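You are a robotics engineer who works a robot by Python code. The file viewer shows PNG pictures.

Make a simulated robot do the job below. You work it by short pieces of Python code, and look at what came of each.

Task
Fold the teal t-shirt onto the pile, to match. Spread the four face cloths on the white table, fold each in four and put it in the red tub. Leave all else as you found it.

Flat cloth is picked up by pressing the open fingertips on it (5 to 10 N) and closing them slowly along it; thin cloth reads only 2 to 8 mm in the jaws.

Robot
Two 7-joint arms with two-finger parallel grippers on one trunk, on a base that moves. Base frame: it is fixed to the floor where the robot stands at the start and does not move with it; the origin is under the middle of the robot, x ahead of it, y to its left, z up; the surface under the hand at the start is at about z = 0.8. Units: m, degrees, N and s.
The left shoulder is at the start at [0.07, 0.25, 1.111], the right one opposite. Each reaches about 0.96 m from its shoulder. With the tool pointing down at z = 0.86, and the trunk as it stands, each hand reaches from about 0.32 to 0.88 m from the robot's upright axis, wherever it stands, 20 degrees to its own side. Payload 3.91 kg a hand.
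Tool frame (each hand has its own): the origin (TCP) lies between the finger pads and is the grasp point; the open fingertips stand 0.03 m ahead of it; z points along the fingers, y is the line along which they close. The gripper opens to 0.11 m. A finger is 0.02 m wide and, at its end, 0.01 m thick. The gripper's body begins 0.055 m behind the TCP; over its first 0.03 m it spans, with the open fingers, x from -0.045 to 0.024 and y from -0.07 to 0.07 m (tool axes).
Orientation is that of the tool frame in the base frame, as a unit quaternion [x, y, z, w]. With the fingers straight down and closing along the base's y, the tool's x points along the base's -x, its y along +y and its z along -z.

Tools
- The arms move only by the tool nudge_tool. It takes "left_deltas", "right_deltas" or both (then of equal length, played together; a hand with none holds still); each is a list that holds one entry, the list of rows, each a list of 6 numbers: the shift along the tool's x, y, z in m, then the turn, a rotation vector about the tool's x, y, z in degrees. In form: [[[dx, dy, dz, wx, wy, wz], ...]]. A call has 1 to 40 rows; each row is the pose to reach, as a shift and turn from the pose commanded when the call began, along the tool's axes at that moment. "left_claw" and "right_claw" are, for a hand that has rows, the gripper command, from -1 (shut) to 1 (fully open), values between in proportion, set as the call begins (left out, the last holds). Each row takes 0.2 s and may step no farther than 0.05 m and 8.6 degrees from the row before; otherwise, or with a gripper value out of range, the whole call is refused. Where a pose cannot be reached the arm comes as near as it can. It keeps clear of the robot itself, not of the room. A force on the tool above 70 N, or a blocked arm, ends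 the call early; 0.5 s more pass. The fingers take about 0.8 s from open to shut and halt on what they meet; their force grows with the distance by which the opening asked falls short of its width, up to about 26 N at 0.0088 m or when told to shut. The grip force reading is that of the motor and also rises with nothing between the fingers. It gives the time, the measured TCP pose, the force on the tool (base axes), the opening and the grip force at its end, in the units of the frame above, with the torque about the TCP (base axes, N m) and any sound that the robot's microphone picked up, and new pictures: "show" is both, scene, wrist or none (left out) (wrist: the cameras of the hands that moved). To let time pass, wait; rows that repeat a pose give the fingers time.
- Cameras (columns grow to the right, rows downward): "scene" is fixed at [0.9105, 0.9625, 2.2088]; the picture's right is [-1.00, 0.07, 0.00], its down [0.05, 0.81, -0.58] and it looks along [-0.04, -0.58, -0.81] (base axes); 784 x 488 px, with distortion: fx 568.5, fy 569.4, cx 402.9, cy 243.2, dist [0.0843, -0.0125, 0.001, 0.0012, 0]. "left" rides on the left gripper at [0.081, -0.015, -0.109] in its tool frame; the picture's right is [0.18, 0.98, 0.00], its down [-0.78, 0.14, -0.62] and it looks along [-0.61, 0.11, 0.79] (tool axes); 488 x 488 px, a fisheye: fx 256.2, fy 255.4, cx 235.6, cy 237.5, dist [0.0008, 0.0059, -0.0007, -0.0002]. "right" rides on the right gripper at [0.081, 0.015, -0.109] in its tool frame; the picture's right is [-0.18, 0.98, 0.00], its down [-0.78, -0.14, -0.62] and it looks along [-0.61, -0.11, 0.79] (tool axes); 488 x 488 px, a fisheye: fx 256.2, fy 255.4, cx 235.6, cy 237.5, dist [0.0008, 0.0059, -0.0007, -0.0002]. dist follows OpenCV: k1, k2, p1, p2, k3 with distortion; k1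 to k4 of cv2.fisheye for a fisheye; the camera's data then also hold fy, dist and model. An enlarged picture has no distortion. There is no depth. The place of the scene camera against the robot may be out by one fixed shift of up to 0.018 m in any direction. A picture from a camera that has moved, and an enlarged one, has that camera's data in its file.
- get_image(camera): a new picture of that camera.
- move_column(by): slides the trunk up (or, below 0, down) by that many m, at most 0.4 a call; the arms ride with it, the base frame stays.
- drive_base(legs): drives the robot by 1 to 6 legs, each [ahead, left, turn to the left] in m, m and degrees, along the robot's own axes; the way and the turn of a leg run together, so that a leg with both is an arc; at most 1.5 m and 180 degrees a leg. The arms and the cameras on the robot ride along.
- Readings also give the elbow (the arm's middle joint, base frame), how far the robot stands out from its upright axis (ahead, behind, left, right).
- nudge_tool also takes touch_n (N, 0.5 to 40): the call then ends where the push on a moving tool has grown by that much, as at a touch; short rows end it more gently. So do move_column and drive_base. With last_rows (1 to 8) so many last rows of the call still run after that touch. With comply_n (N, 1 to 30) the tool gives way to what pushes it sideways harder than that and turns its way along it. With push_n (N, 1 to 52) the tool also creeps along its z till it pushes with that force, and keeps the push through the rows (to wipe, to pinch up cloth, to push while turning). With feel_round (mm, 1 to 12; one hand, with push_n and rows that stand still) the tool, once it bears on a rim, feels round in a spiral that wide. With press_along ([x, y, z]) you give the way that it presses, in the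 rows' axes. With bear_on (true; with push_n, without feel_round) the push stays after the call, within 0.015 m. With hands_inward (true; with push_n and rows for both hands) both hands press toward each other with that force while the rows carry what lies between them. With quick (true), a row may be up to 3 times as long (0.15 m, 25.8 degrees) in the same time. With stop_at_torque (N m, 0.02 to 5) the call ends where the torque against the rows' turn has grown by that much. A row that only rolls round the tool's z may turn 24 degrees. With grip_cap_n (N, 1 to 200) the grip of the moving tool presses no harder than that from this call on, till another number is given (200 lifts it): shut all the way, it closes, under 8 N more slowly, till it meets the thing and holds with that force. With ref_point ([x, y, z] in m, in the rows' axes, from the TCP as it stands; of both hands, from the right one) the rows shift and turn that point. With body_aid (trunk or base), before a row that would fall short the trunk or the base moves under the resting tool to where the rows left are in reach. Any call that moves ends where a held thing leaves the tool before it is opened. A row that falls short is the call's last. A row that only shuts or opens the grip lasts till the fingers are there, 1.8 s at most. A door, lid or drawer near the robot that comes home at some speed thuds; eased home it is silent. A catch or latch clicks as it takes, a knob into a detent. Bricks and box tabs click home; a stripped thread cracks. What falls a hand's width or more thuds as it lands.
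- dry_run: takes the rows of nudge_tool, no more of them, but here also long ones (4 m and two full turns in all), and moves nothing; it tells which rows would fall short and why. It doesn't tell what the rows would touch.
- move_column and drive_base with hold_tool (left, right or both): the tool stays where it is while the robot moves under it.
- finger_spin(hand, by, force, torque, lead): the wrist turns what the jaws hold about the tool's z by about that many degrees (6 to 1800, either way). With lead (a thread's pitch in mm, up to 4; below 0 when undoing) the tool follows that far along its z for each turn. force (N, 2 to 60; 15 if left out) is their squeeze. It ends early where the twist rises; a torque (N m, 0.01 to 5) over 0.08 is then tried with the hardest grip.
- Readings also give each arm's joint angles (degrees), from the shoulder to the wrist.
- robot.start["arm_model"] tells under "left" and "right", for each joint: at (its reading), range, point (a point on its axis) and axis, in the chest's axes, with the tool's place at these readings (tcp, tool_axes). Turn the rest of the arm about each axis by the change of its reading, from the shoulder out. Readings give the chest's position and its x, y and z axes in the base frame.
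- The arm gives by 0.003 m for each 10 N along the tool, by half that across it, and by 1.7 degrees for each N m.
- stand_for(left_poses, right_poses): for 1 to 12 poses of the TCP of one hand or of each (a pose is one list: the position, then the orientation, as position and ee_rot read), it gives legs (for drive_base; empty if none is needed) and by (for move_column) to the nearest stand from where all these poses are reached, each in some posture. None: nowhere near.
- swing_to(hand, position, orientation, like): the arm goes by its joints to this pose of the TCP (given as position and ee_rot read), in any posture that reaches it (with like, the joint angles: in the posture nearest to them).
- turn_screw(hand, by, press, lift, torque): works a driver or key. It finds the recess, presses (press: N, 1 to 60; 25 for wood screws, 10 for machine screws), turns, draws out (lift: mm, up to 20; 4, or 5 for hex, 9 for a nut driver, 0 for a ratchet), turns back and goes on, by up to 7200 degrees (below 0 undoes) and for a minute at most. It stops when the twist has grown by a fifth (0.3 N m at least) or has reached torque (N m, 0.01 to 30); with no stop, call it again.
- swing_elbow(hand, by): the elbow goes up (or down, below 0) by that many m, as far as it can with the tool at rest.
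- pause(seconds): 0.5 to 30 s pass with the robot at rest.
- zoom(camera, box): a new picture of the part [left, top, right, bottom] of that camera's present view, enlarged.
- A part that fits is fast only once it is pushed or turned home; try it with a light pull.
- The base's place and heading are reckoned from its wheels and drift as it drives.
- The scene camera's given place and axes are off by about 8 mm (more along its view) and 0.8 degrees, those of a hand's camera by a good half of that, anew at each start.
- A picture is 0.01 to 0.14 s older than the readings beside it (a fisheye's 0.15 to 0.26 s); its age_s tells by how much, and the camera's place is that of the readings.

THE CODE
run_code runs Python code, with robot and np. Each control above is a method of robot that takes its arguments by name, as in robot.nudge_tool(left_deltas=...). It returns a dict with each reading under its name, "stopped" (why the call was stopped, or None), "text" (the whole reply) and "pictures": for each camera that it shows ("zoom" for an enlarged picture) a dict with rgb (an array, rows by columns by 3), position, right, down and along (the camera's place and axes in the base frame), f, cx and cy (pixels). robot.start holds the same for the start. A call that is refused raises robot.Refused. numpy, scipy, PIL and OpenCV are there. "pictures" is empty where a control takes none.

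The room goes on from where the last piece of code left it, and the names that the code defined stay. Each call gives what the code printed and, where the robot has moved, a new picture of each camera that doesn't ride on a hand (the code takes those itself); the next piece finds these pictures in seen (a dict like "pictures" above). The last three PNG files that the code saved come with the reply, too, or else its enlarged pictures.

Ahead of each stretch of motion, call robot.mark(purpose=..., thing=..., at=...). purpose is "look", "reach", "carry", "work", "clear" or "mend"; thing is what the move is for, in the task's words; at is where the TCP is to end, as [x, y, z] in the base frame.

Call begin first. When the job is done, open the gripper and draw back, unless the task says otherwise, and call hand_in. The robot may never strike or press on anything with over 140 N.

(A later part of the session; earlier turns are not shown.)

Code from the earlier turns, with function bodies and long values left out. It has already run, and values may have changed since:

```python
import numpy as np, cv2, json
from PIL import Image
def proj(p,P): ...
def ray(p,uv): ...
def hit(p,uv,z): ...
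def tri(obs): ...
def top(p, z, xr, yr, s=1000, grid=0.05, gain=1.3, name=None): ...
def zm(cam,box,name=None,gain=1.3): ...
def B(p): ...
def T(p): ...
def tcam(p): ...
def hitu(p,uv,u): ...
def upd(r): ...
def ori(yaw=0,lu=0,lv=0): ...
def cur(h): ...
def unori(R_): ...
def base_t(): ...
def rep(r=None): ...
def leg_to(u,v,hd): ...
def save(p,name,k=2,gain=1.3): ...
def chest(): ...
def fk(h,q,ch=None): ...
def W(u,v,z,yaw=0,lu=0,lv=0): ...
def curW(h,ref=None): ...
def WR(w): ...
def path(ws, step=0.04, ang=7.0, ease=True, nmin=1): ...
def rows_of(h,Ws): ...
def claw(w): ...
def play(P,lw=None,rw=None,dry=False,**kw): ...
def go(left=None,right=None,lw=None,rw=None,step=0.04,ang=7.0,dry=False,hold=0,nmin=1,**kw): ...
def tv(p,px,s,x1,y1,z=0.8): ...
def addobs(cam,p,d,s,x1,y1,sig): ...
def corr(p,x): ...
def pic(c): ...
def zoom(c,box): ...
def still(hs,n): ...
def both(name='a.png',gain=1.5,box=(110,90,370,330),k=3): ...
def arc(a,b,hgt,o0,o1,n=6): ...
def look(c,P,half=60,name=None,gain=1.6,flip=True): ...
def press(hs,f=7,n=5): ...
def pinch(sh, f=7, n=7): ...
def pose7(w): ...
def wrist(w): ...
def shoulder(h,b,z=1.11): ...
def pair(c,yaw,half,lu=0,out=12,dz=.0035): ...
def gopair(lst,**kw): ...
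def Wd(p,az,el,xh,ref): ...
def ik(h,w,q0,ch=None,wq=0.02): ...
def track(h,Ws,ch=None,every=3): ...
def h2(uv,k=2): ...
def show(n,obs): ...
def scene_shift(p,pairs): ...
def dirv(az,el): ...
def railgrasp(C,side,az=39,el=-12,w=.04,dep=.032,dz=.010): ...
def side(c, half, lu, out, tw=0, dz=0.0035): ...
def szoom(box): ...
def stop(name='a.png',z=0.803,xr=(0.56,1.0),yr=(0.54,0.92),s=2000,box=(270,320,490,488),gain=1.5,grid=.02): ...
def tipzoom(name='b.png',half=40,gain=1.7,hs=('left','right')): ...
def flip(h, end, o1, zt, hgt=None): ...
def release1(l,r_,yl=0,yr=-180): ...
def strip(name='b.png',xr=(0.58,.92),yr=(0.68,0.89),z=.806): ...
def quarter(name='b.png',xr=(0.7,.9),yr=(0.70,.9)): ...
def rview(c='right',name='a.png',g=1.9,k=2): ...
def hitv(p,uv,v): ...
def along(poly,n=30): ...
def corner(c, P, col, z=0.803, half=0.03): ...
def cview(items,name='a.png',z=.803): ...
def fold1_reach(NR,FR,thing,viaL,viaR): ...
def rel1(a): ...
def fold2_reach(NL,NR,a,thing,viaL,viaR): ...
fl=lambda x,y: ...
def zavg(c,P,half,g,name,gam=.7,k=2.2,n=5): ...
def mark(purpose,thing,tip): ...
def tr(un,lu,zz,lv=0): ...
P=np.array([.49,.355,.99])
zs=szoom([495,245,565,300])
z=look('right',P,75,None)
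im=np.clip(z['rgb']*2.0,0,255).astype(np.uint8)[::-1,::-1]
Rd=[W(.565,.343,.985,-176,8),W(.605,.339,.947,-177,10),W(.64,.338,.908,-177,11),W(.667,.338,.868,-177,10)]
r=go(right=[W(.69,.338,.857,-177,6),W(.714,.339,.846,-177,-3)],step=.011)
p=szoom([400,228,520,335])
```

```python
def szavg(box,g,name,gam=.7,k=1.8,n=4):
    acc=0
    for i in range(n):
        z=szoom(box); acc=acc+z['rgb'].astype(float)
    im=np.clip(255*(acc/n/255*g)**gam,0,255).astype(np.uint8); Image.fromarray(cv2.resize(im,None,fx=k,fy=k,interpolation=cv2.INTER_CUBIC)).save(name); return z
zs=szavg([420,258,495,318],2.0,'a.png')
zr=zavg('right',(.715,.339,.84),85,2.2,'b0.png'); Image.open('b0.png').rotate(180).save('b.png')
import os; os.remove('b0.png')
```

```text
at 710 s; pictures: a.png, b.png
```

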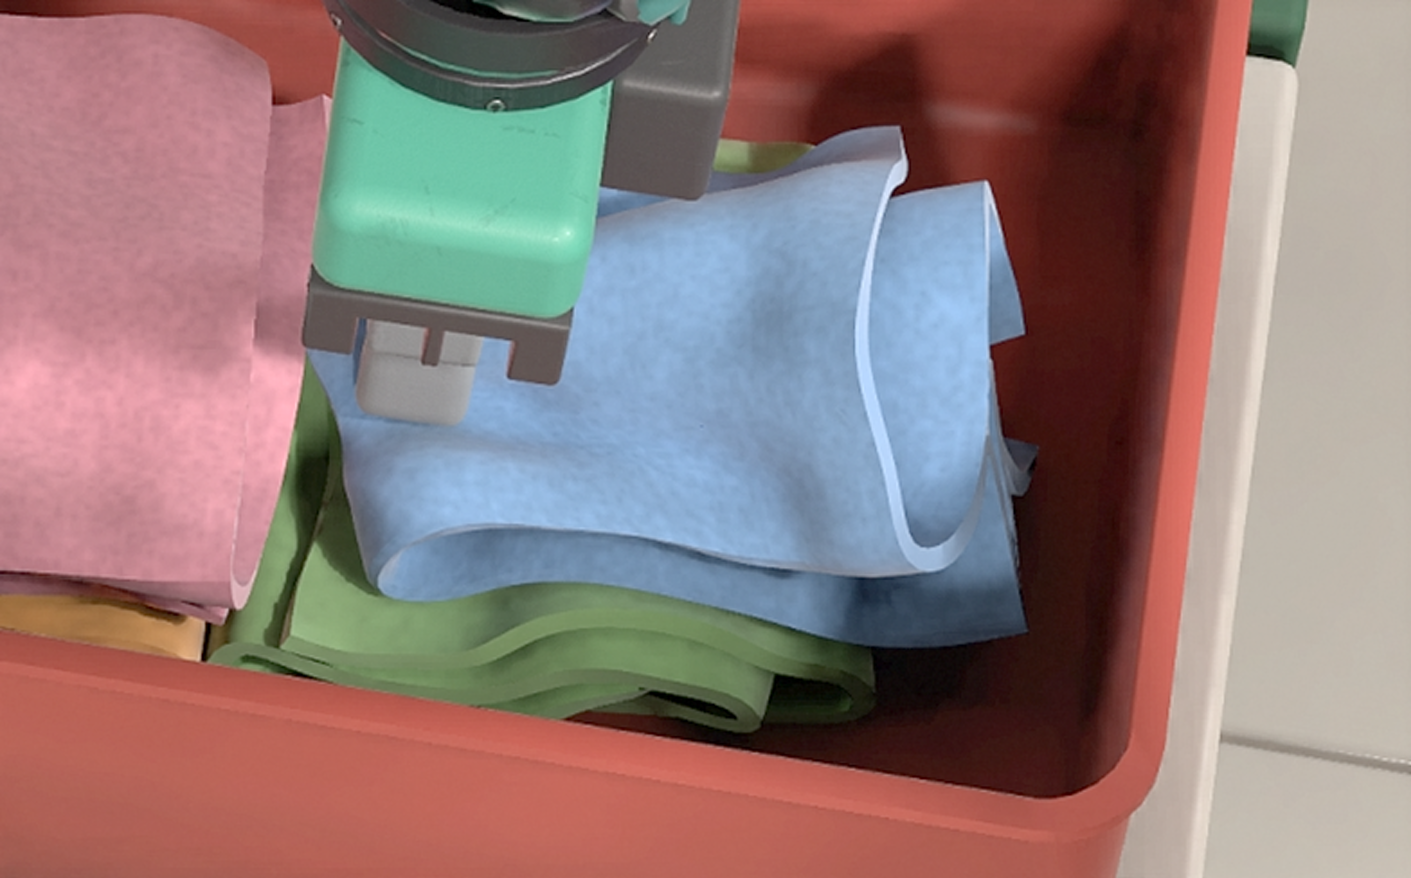

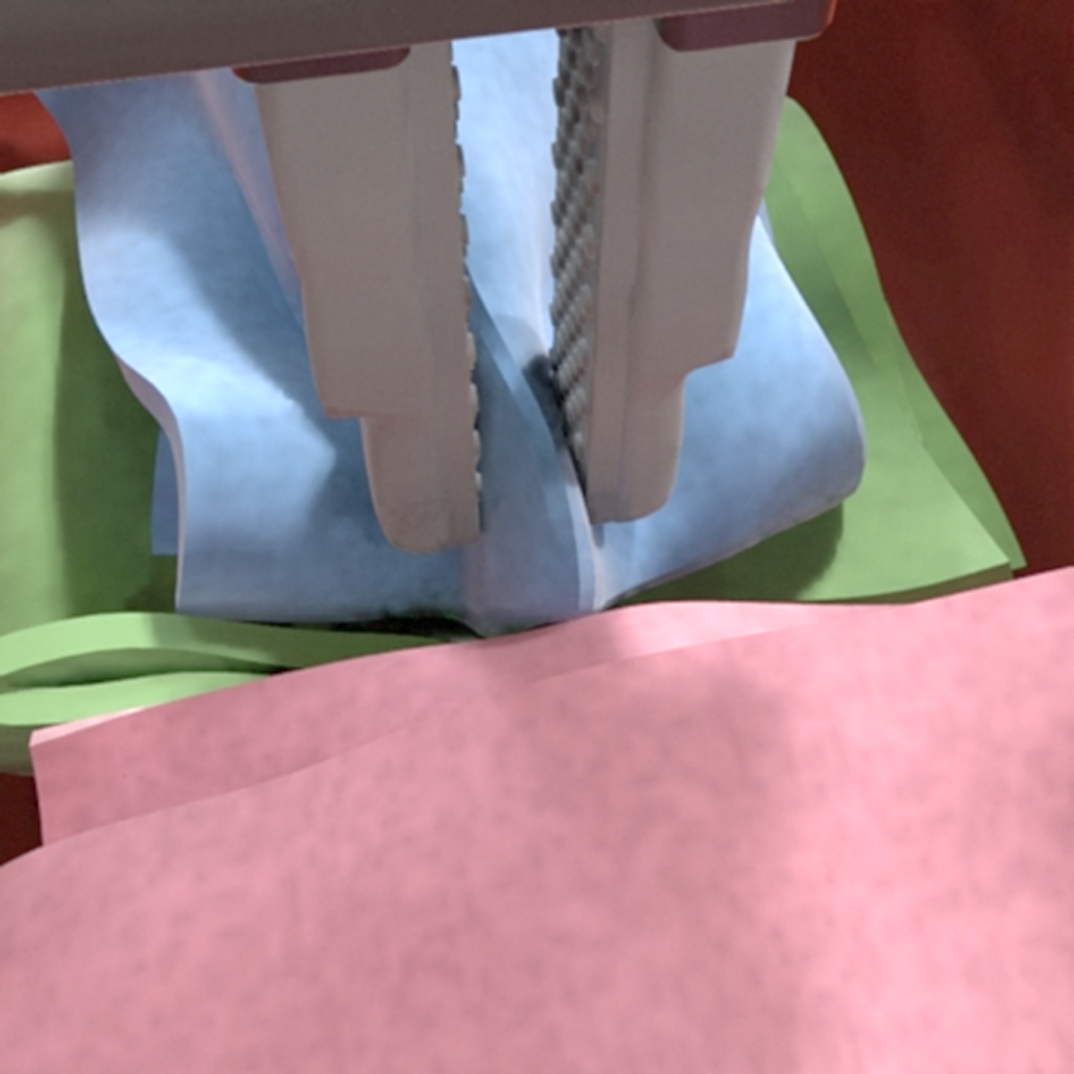

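```python
mark('mend','blue face cloth',[.705,.30,.905])
r=go(right=[W(.688,.339,.8455,-177,-3)],step=.009); rep()
r=go(right=[W(.692,.337,.875,-177,-3),W(.703,.318,.905,-177,-3),W(.706,.298,.912,-177,-3)],step=.018); rep()
zs=szavg([415,245,495,315],2.0,'a.png')
rview(name='c.png',g=2.0)
```

```text
left tip [0.7581 0.97   0.9992] ori [-44.9  -0.3   8. ] F [ 0.   0.6 -0.1] w 0.0801 gf 0.0 q [113.0, 57.8, -104.5, 110.4, 107.7, -84.1, 6.4] elb [0.51 1.28 1.21]
right tip [0.6892 0.3398 0.8458] ori [-177.    -3.3   -0.3] F [ 1.1 -0.7  3.9] w 0.0104 gf 20.6 q [107.1, 71.3, -119.6, 122.7, -95.3, 73.4, 47.5] elb [0.43 0.08 1.16]
base [ 0.224  0.702 -0.5  ] chest z 1.1247 t 710.8
left tip [0.7582 0.9698 0.9994] ori [-44.9  -0.3   8. ] F [-0.1  0.4 -0.2] w 0.0801 gf 0.1 q [113.0, 57.8, -104.5, 110.4, 107.7, -84.1, 6.4] elb [0.51 1.28 1.21]
right tip [0.7049 0.2969 0.9105] ori [-177.3   -2.8    0. ] F [-0.3 -0.3 -0.7] w 0.0104 gf 20.5 q [112.3, 75.0, -114.3, 118.1, -88.4, 82.8, 38.8] elb [0.4  0.07 1.16]
base [ 0.224  0.702 -0.5  ] chest z 1.1247 t 712.7
at 713 s; pictures: scene, a.png, c.png
```

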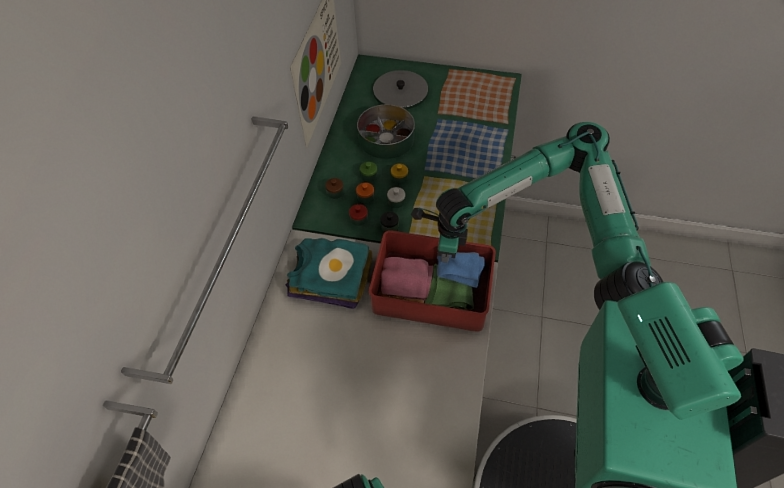

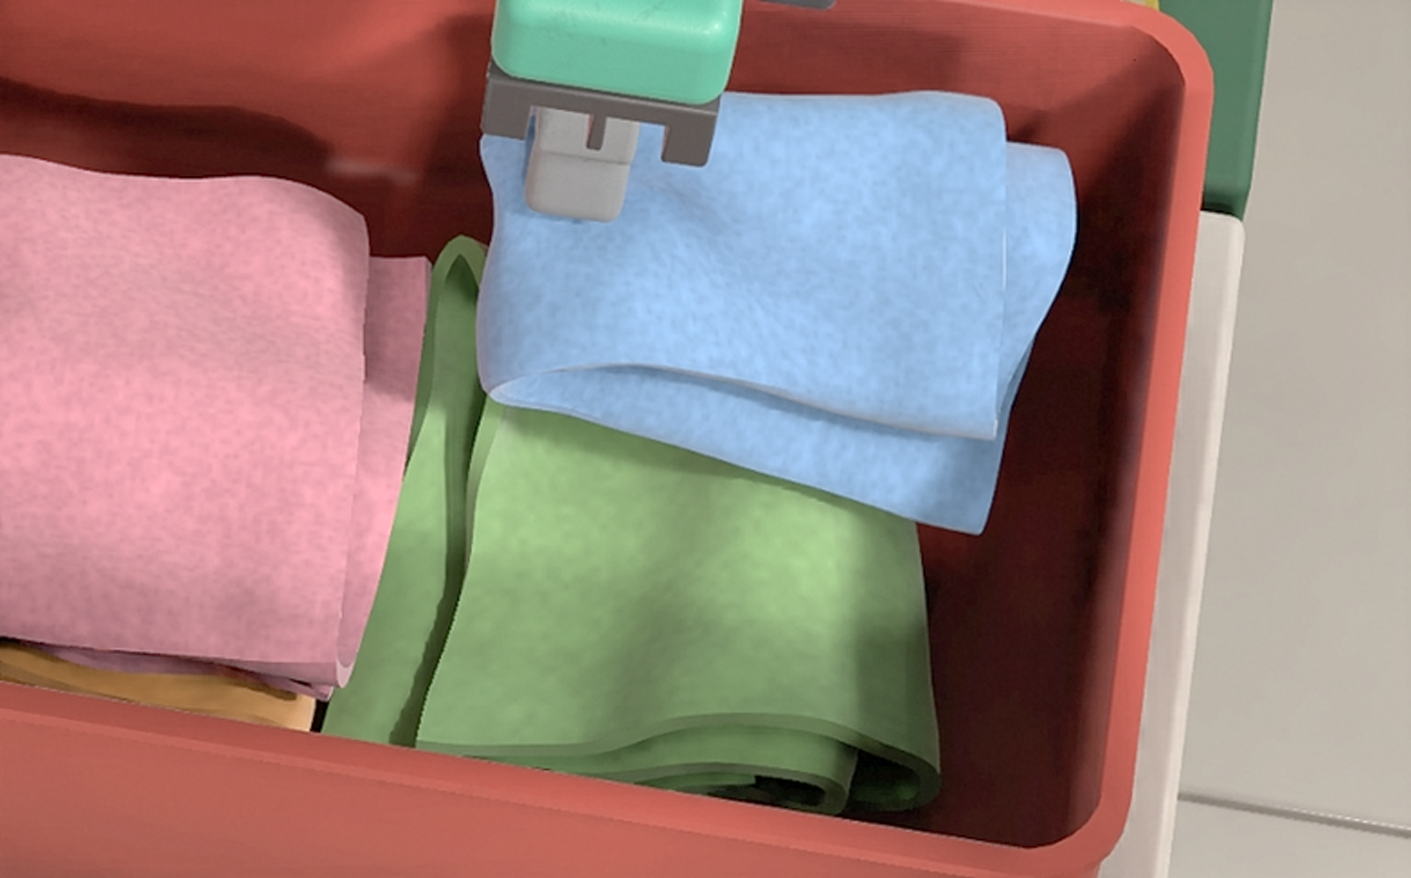

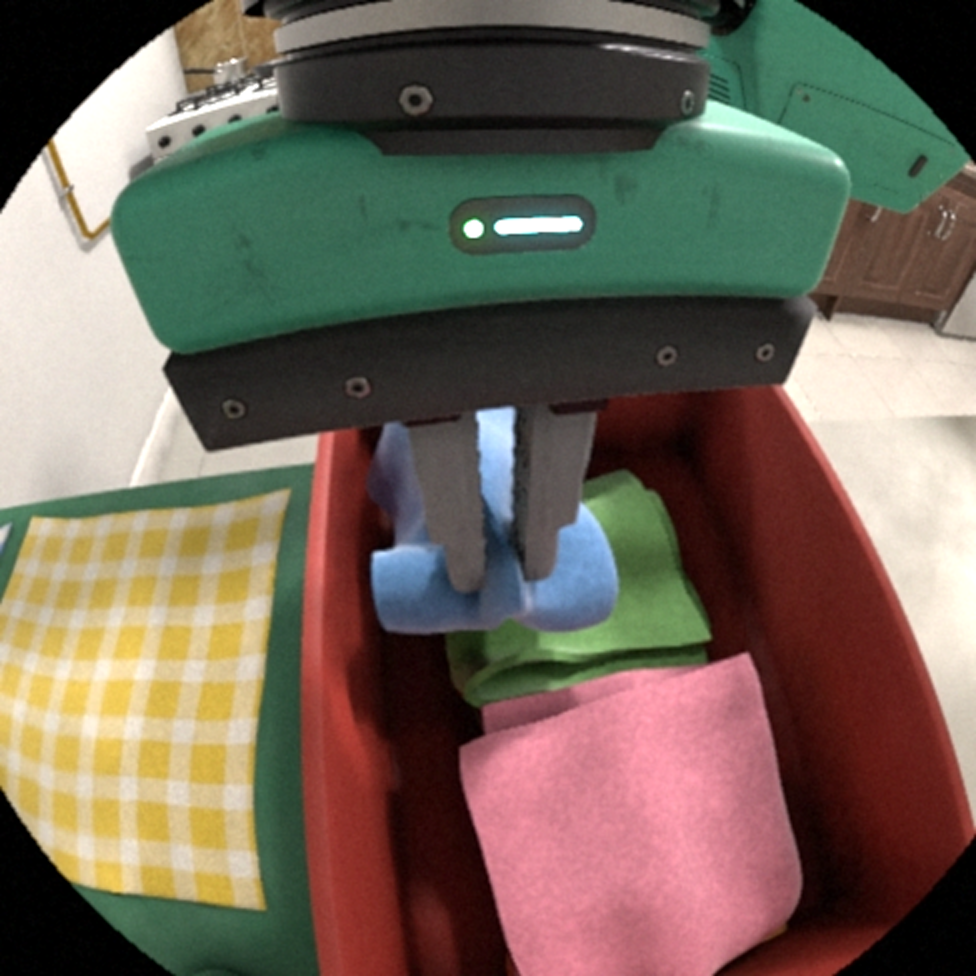

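```python
mark('mend','blue face cloth',[.712,.348,.848])
r=go(right=[W(.707,.296,.882,-177,-9,-6),W(.709,.318,.866,-177,-11,-10),W(.711,.348,.856,-177,-11,-5)],step=.011); rep()
zs=szavg([415,250,495,320],2.0,'a.png')
rview(name='c.png',g=2.0)
```

```text
left tip [0.7581 0.9696 0.9995] ori [-44.9  -0.4   8. ] F [-0.1  0.2 -0.1] w 0.0801 gf 0.0 q [113.2, 57.8, -104.4, 110.4, 107.9, -84.3, 6.4] elb [0.51 1.28 1.21]
right tip [0.7105 0.3483 0.8561] ori [-176.8  -11.1   -5.1] F [-0.2 -1.1  1.3] w 0.0101 gf 19.8 q [107.9, 73.6, -118.9, 123.6, -97.8, 66.4, 47.0] elb [0.41 0.07 1.15]
base [ 0.224  0.702 -0.5  ] chest z 1.1226 t 715.5
at 715 s; pictures: scene, a.png, c.png
```

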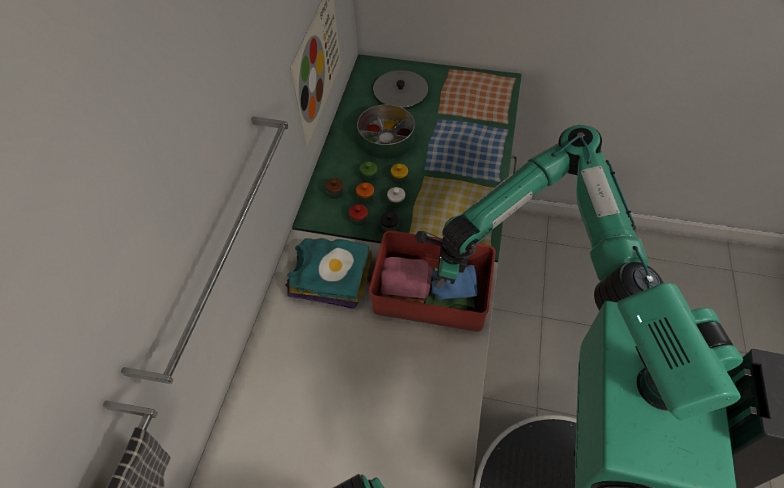

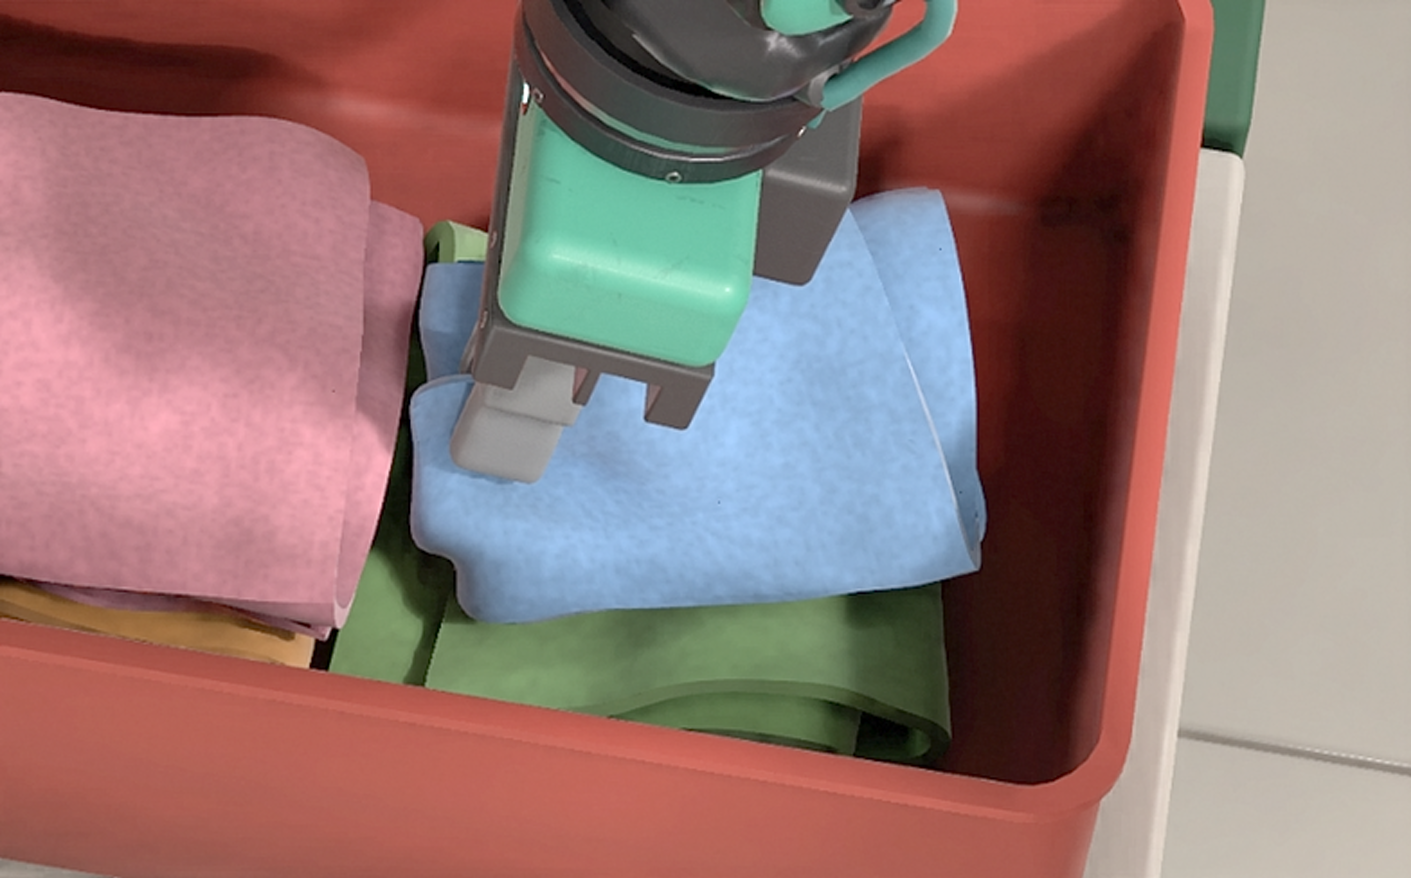

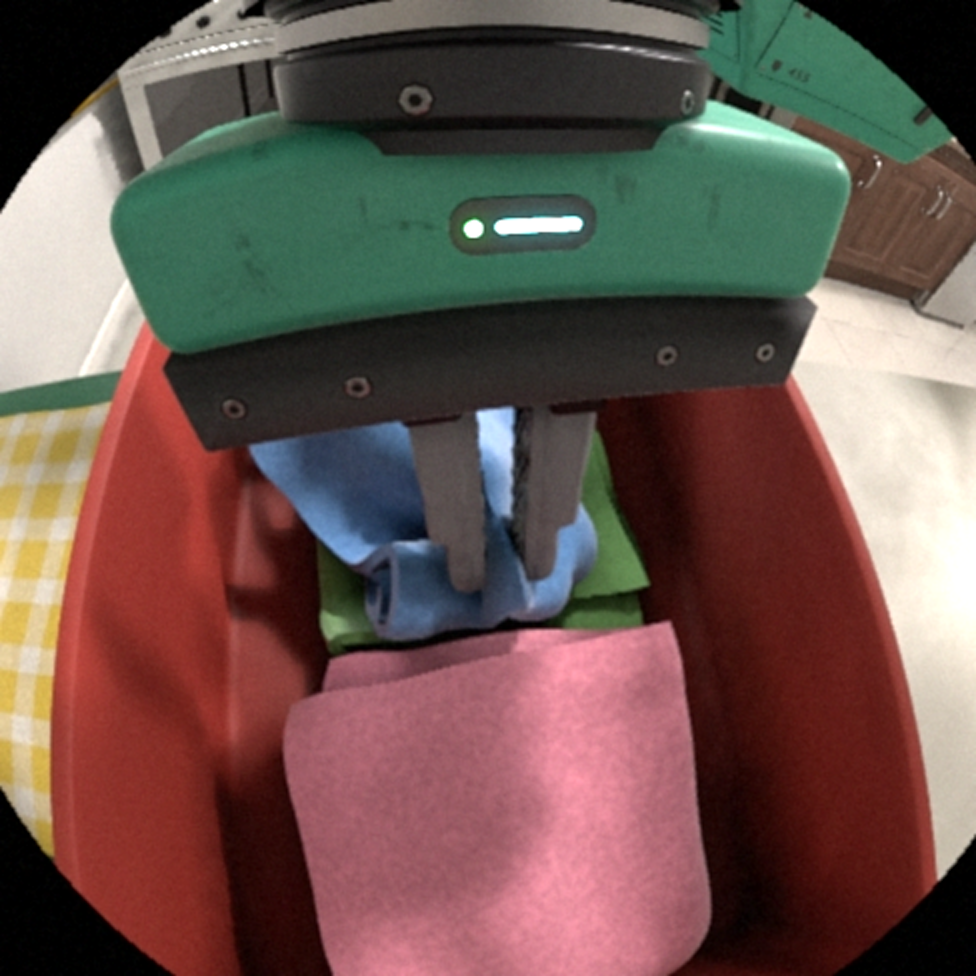

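```python
r=go(right=[W(.711,.346,.868,-177,-9,-8),W(.711,.346,.878,-177,-7,-12)],step=.008); rep()
zs=szavg([415,250,495,320],2.0,'a.png')
rview(name='c.png',g=2.0)
```

```text
left tip [0.7581 0.9697 0.9995] ori [-44.9  -0.4   8. ] F [-0.1  0.2 -0.1] w 0.0801 gf 0.1 q [113.2, 57.8, -104.4, 110.4, 107.9, -84.3, 6.4] elb [0.51 1.28 1.21]
right tip [0.7108 0.3461 0.8781] ori [-177.1   -7.2  -11.8] F [-0.2 -0.6 -0.5] w 0.0098 gf 19.9 q [108.9, 75.5, -116.2, 119.9, -86.0, 67.5, 38.8] elb [0.4  0.07 1.15]
base [ 0.224  0.702 -0.5  ] chest z 1.1226 t 716.5
at 717 s; pictures: scene, a.png, c.png
```

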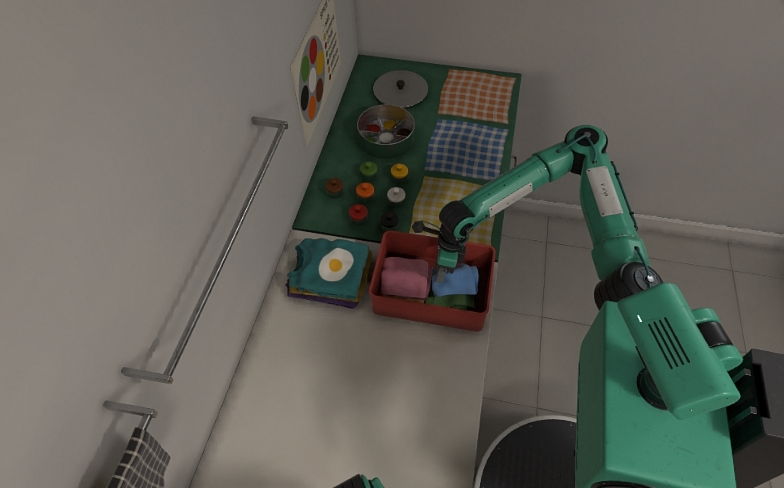

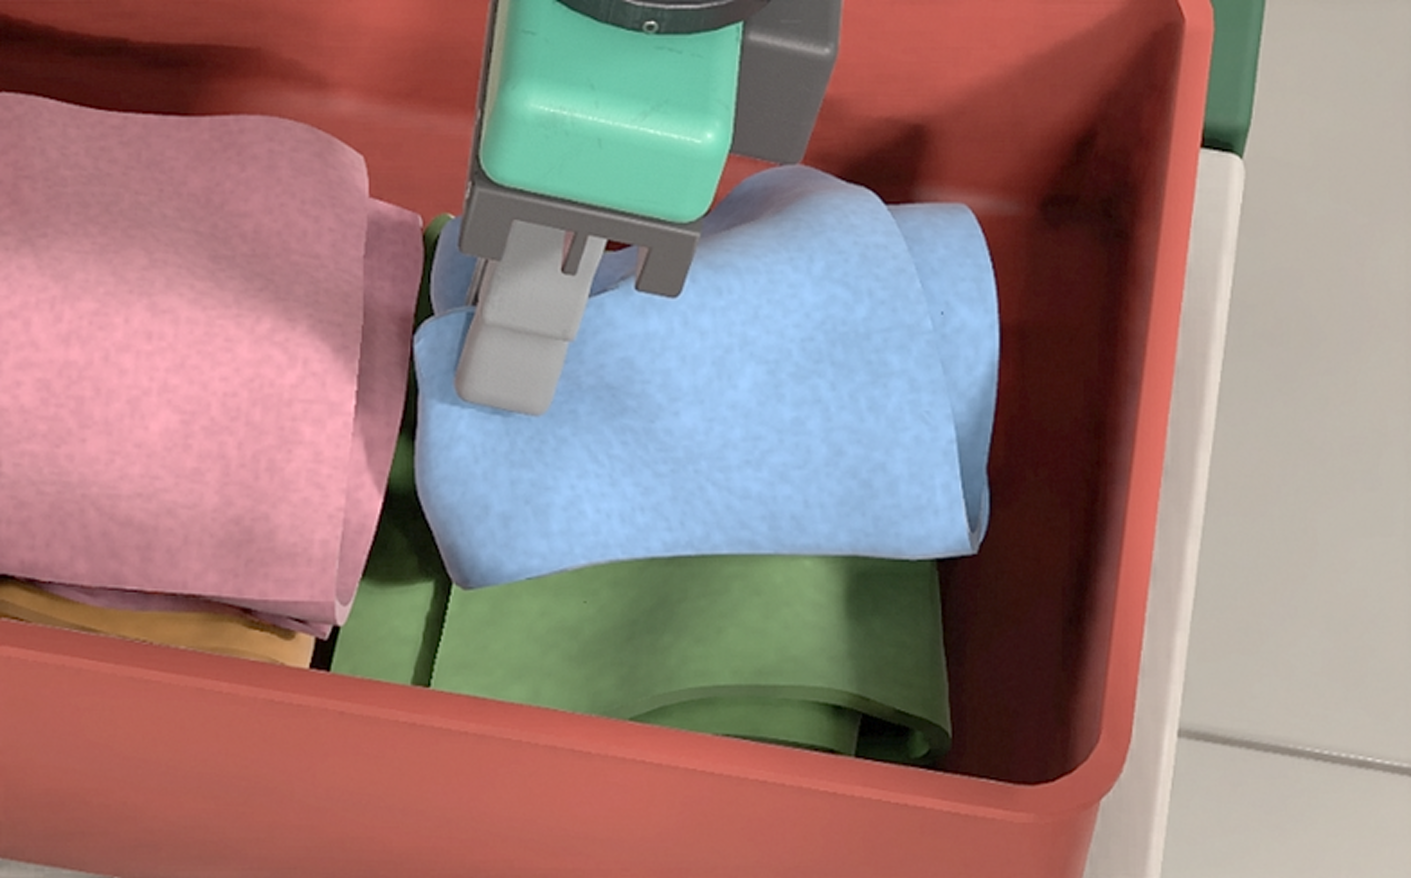

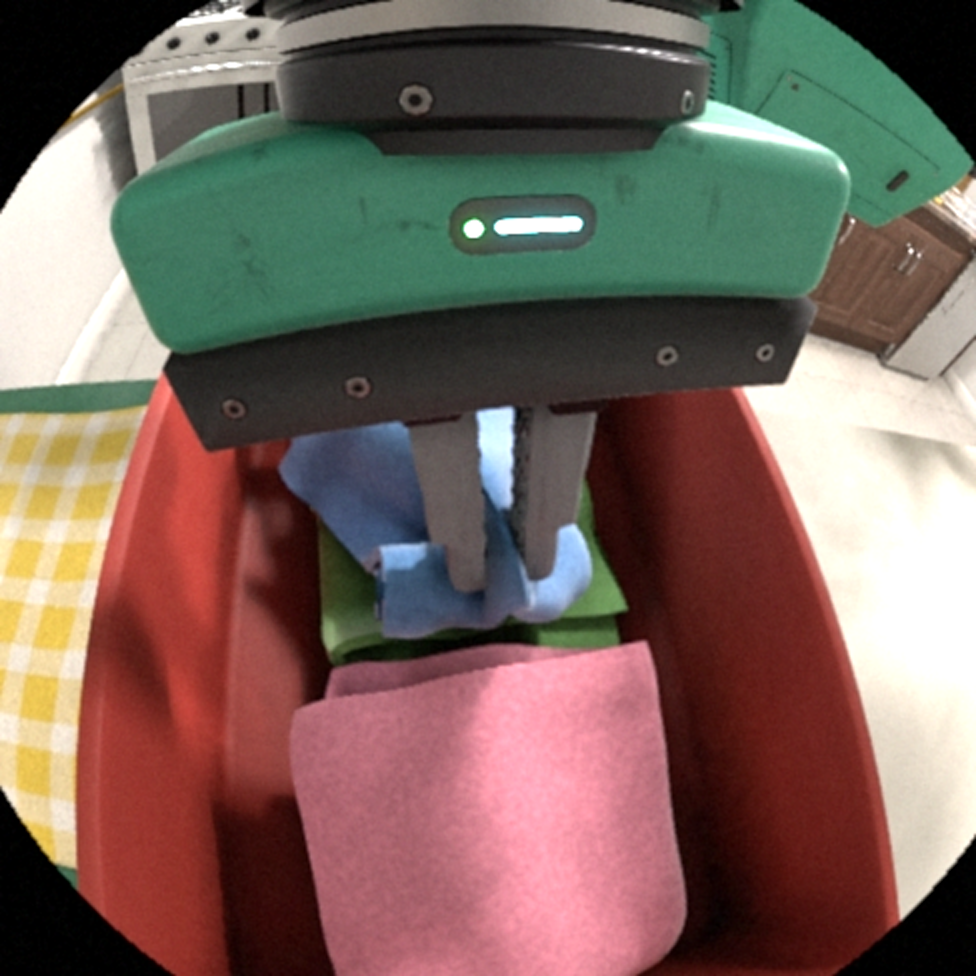

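```python
mark('mend','blue face cloth',[.85,.68,.82])
Rw=[W(.712,.335,.91,-177,-5,-6),W(.715,.345,.99,-177,-3,0),W(.72,.47,1.015,-177,-3,0),W(.735,.63,.95,-178,-5,0),W(.75,.68,.885,-178,-8,0)]
Rd=[W(.785,.68,.85,-178,-10,0),W(.82,.68,.832,-178,-10,0),W(.86,.68,.822,-178,-10,0)]
r=go(right=Rw+Rd,dry=True)
if 'short' not in r['text']:
    r=go(right=Rw,step=.028); rep()
    zs=szavg([365,355,465,430],1.5,'a.png')
    z=look('left',(.70,.68,.86),60,None); im=np.clip(z['rgb']*1.5,0,255).astype(np.uint8)[::-1,::-1]; Image.fromarray(cv2.resize(im,None,fx=2,fy=2,interpolation=cv2.INTER_CUBIC)).save('b.png')
    rview(name='c.png',g=1.6)
```

```text
17 rows: every row is in reach
left tip [0.7579 0.9709 0.9989] ori [-44.9  -0.3   8. ] F [-0.   0.2  0.1] w 0.0801 gf 0.1 q [113.2, 57.9, -104.4, 110.5, 107.8, -84.3, 6.5] elb [0.51 1.28 1.21]
right tip [0.7505 0.6798 0.8854] ori [-177.9   -7.7   -0.2] F [-0.6 -0.2  0. ] w 0.0095 gf 19.4 q [107.2, 19.3, -112.3, 108.1, -87.3, 68.9, 84.1] elb [0.66 0.33 1.23]
base [ 0.224  0.702 -0.5  ] chest z 1.1232 t 721.6
at 722 s; pictures: scene, a.png, b.png, c.png
```

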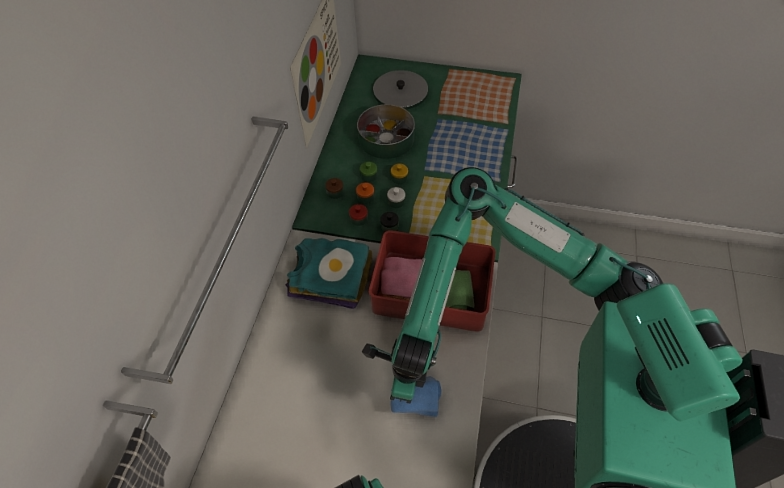

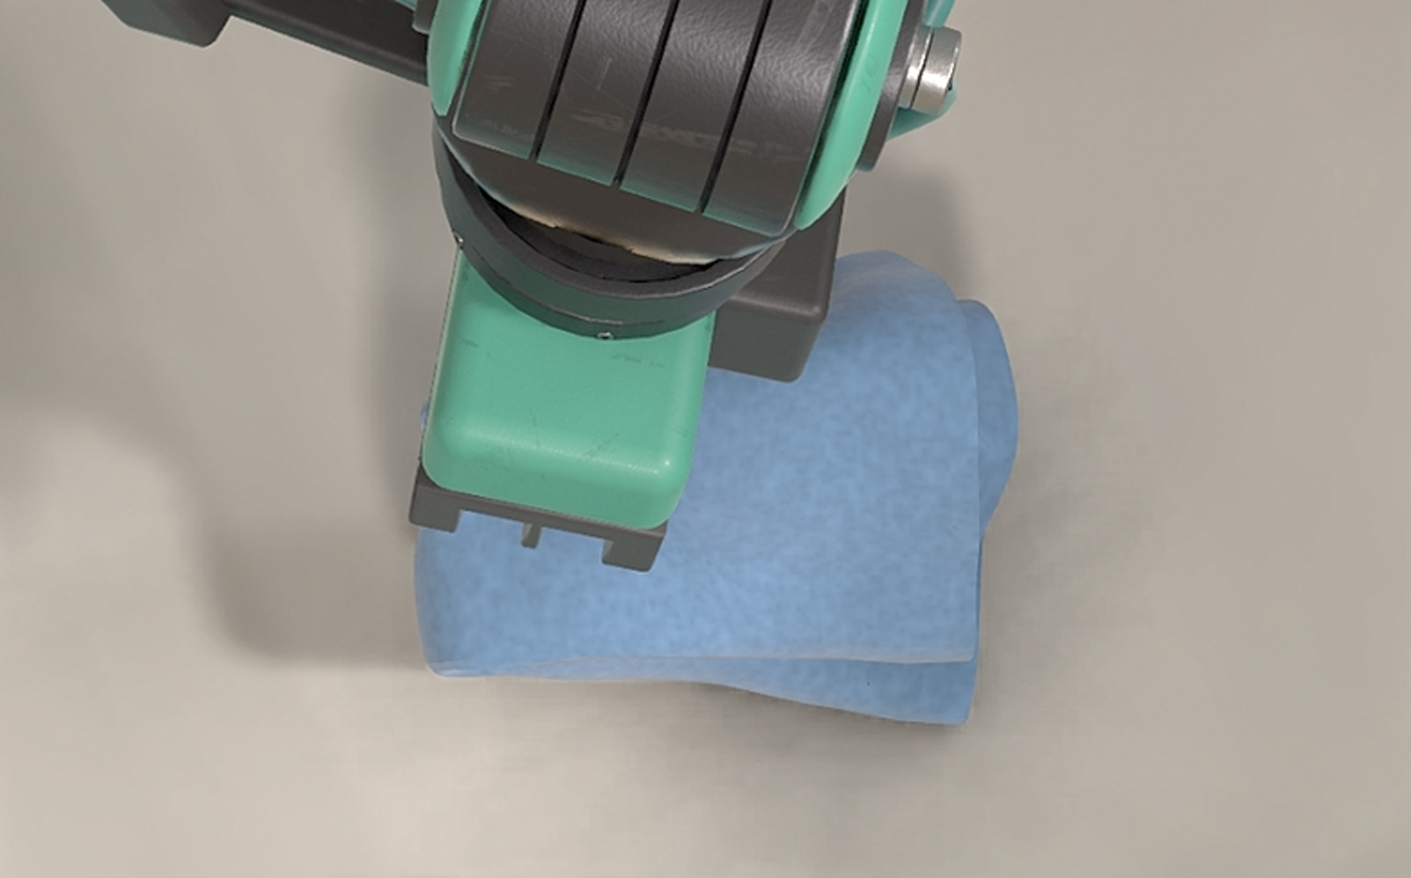

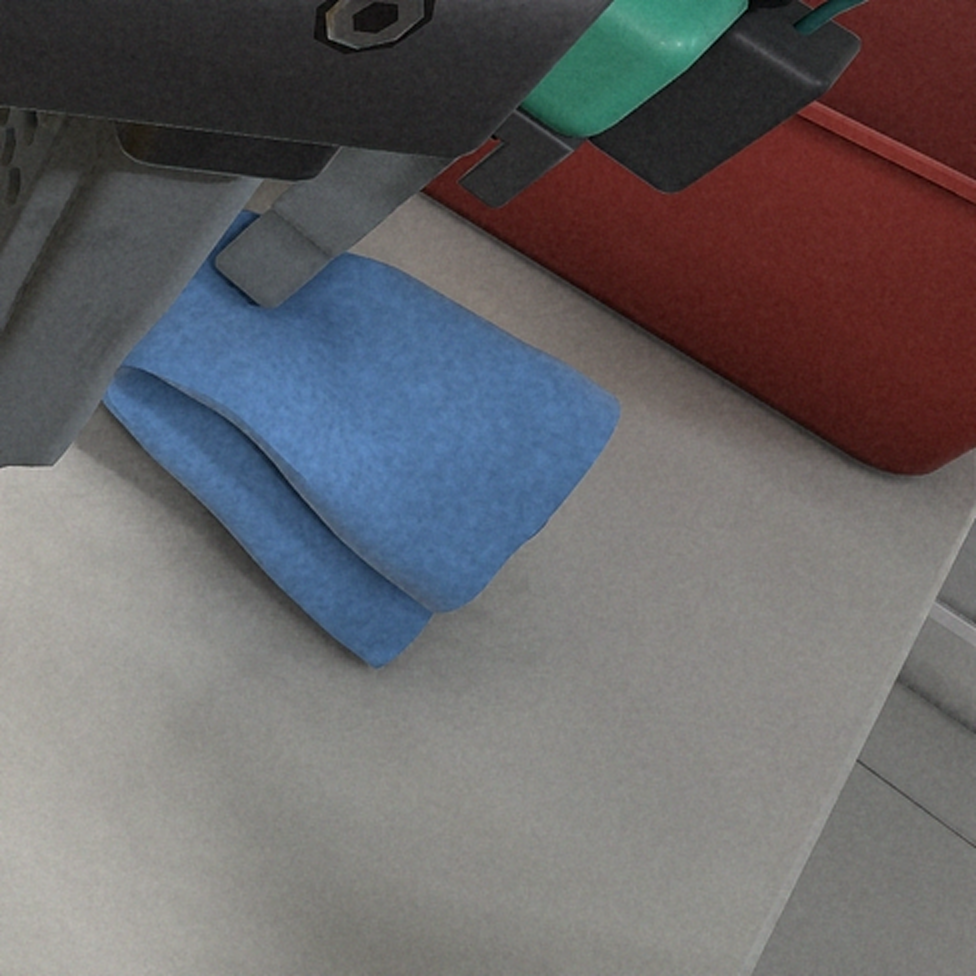

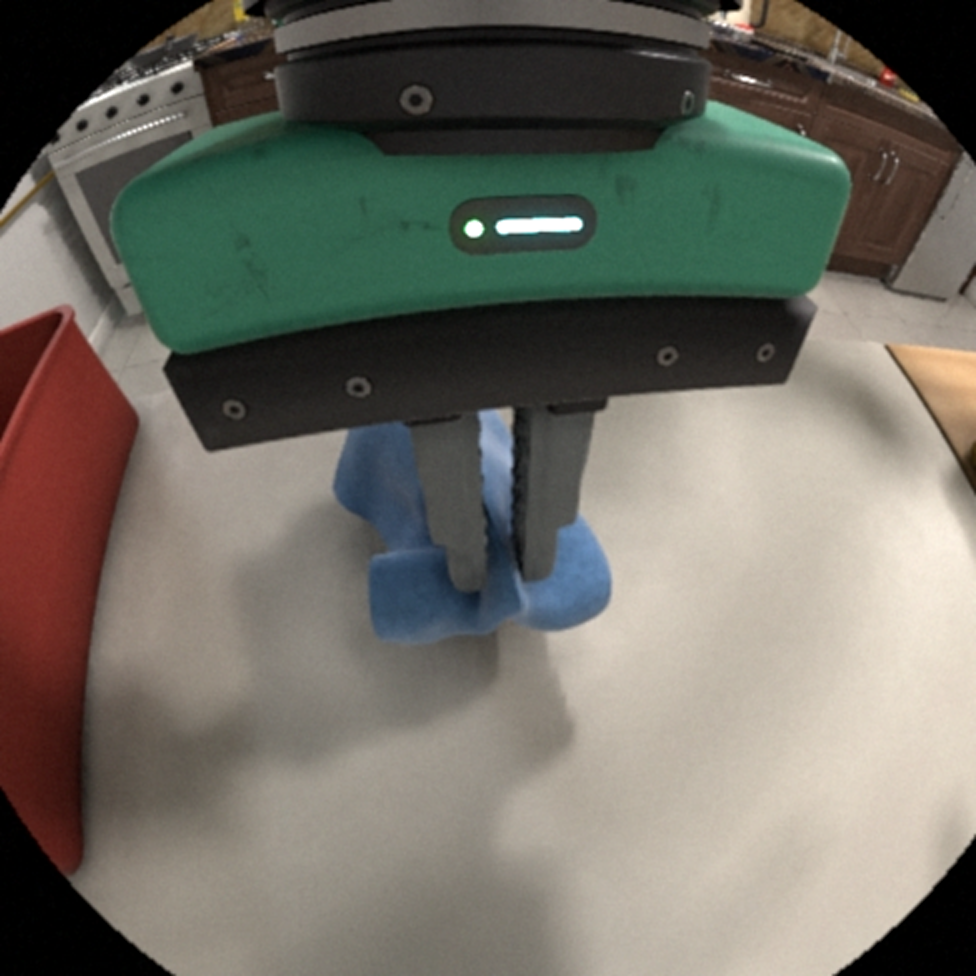

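```python
Rd=[W(.775,.69,.862,-178,-9,0),W(.81,.70,.845,-178,-10,0),W(.85,.70,.831,-178,-10,0),W(.885,.70,.822,-178,-10,0)]
r=go(right=Rd,step=.018); rep()
zs=szavg([325,360,425,435],1.5,'a.png')
z=look('left',(.84,.70,.82),60,None); im=np.clip(z['rgb']*1.5,0,255).astype(np.uint8)[::-1,::-1]; Image.fromarray(cv2.resize(im,None,fx=2,fy=2,interpolation=cv2.INTER_CUBIC)).save('b.png')
rview(name='c.png',g=1.6)
```

```text
left tip [0.7577 0.9709 0.999 ] ori [-44.9  -0.3   8. ] F [0.2 0.  0. ] w 0.0801 gf 0.0 q [113.3, 57.8, -104.3, 110.5, 107.9, -84.4, 6.5] elb [0.51 1.28 1.21]
right tip [0.8843 0.7    0.8241] ori [-178.2  -10.1   -0. ] F [-1.6 -0.2  3.4] w 0.0095 gf 19.0 q [98.0, 11.1, -114.0, 81.1, -88.3, 65.4, 67.8] elb [0.68 0.39 1.17]
base [ 0.224  0.702 -0.5  ] chest z 1.1222 t 724.1
at 724 s; pictures: scene, a.png, b.png, c.png
```

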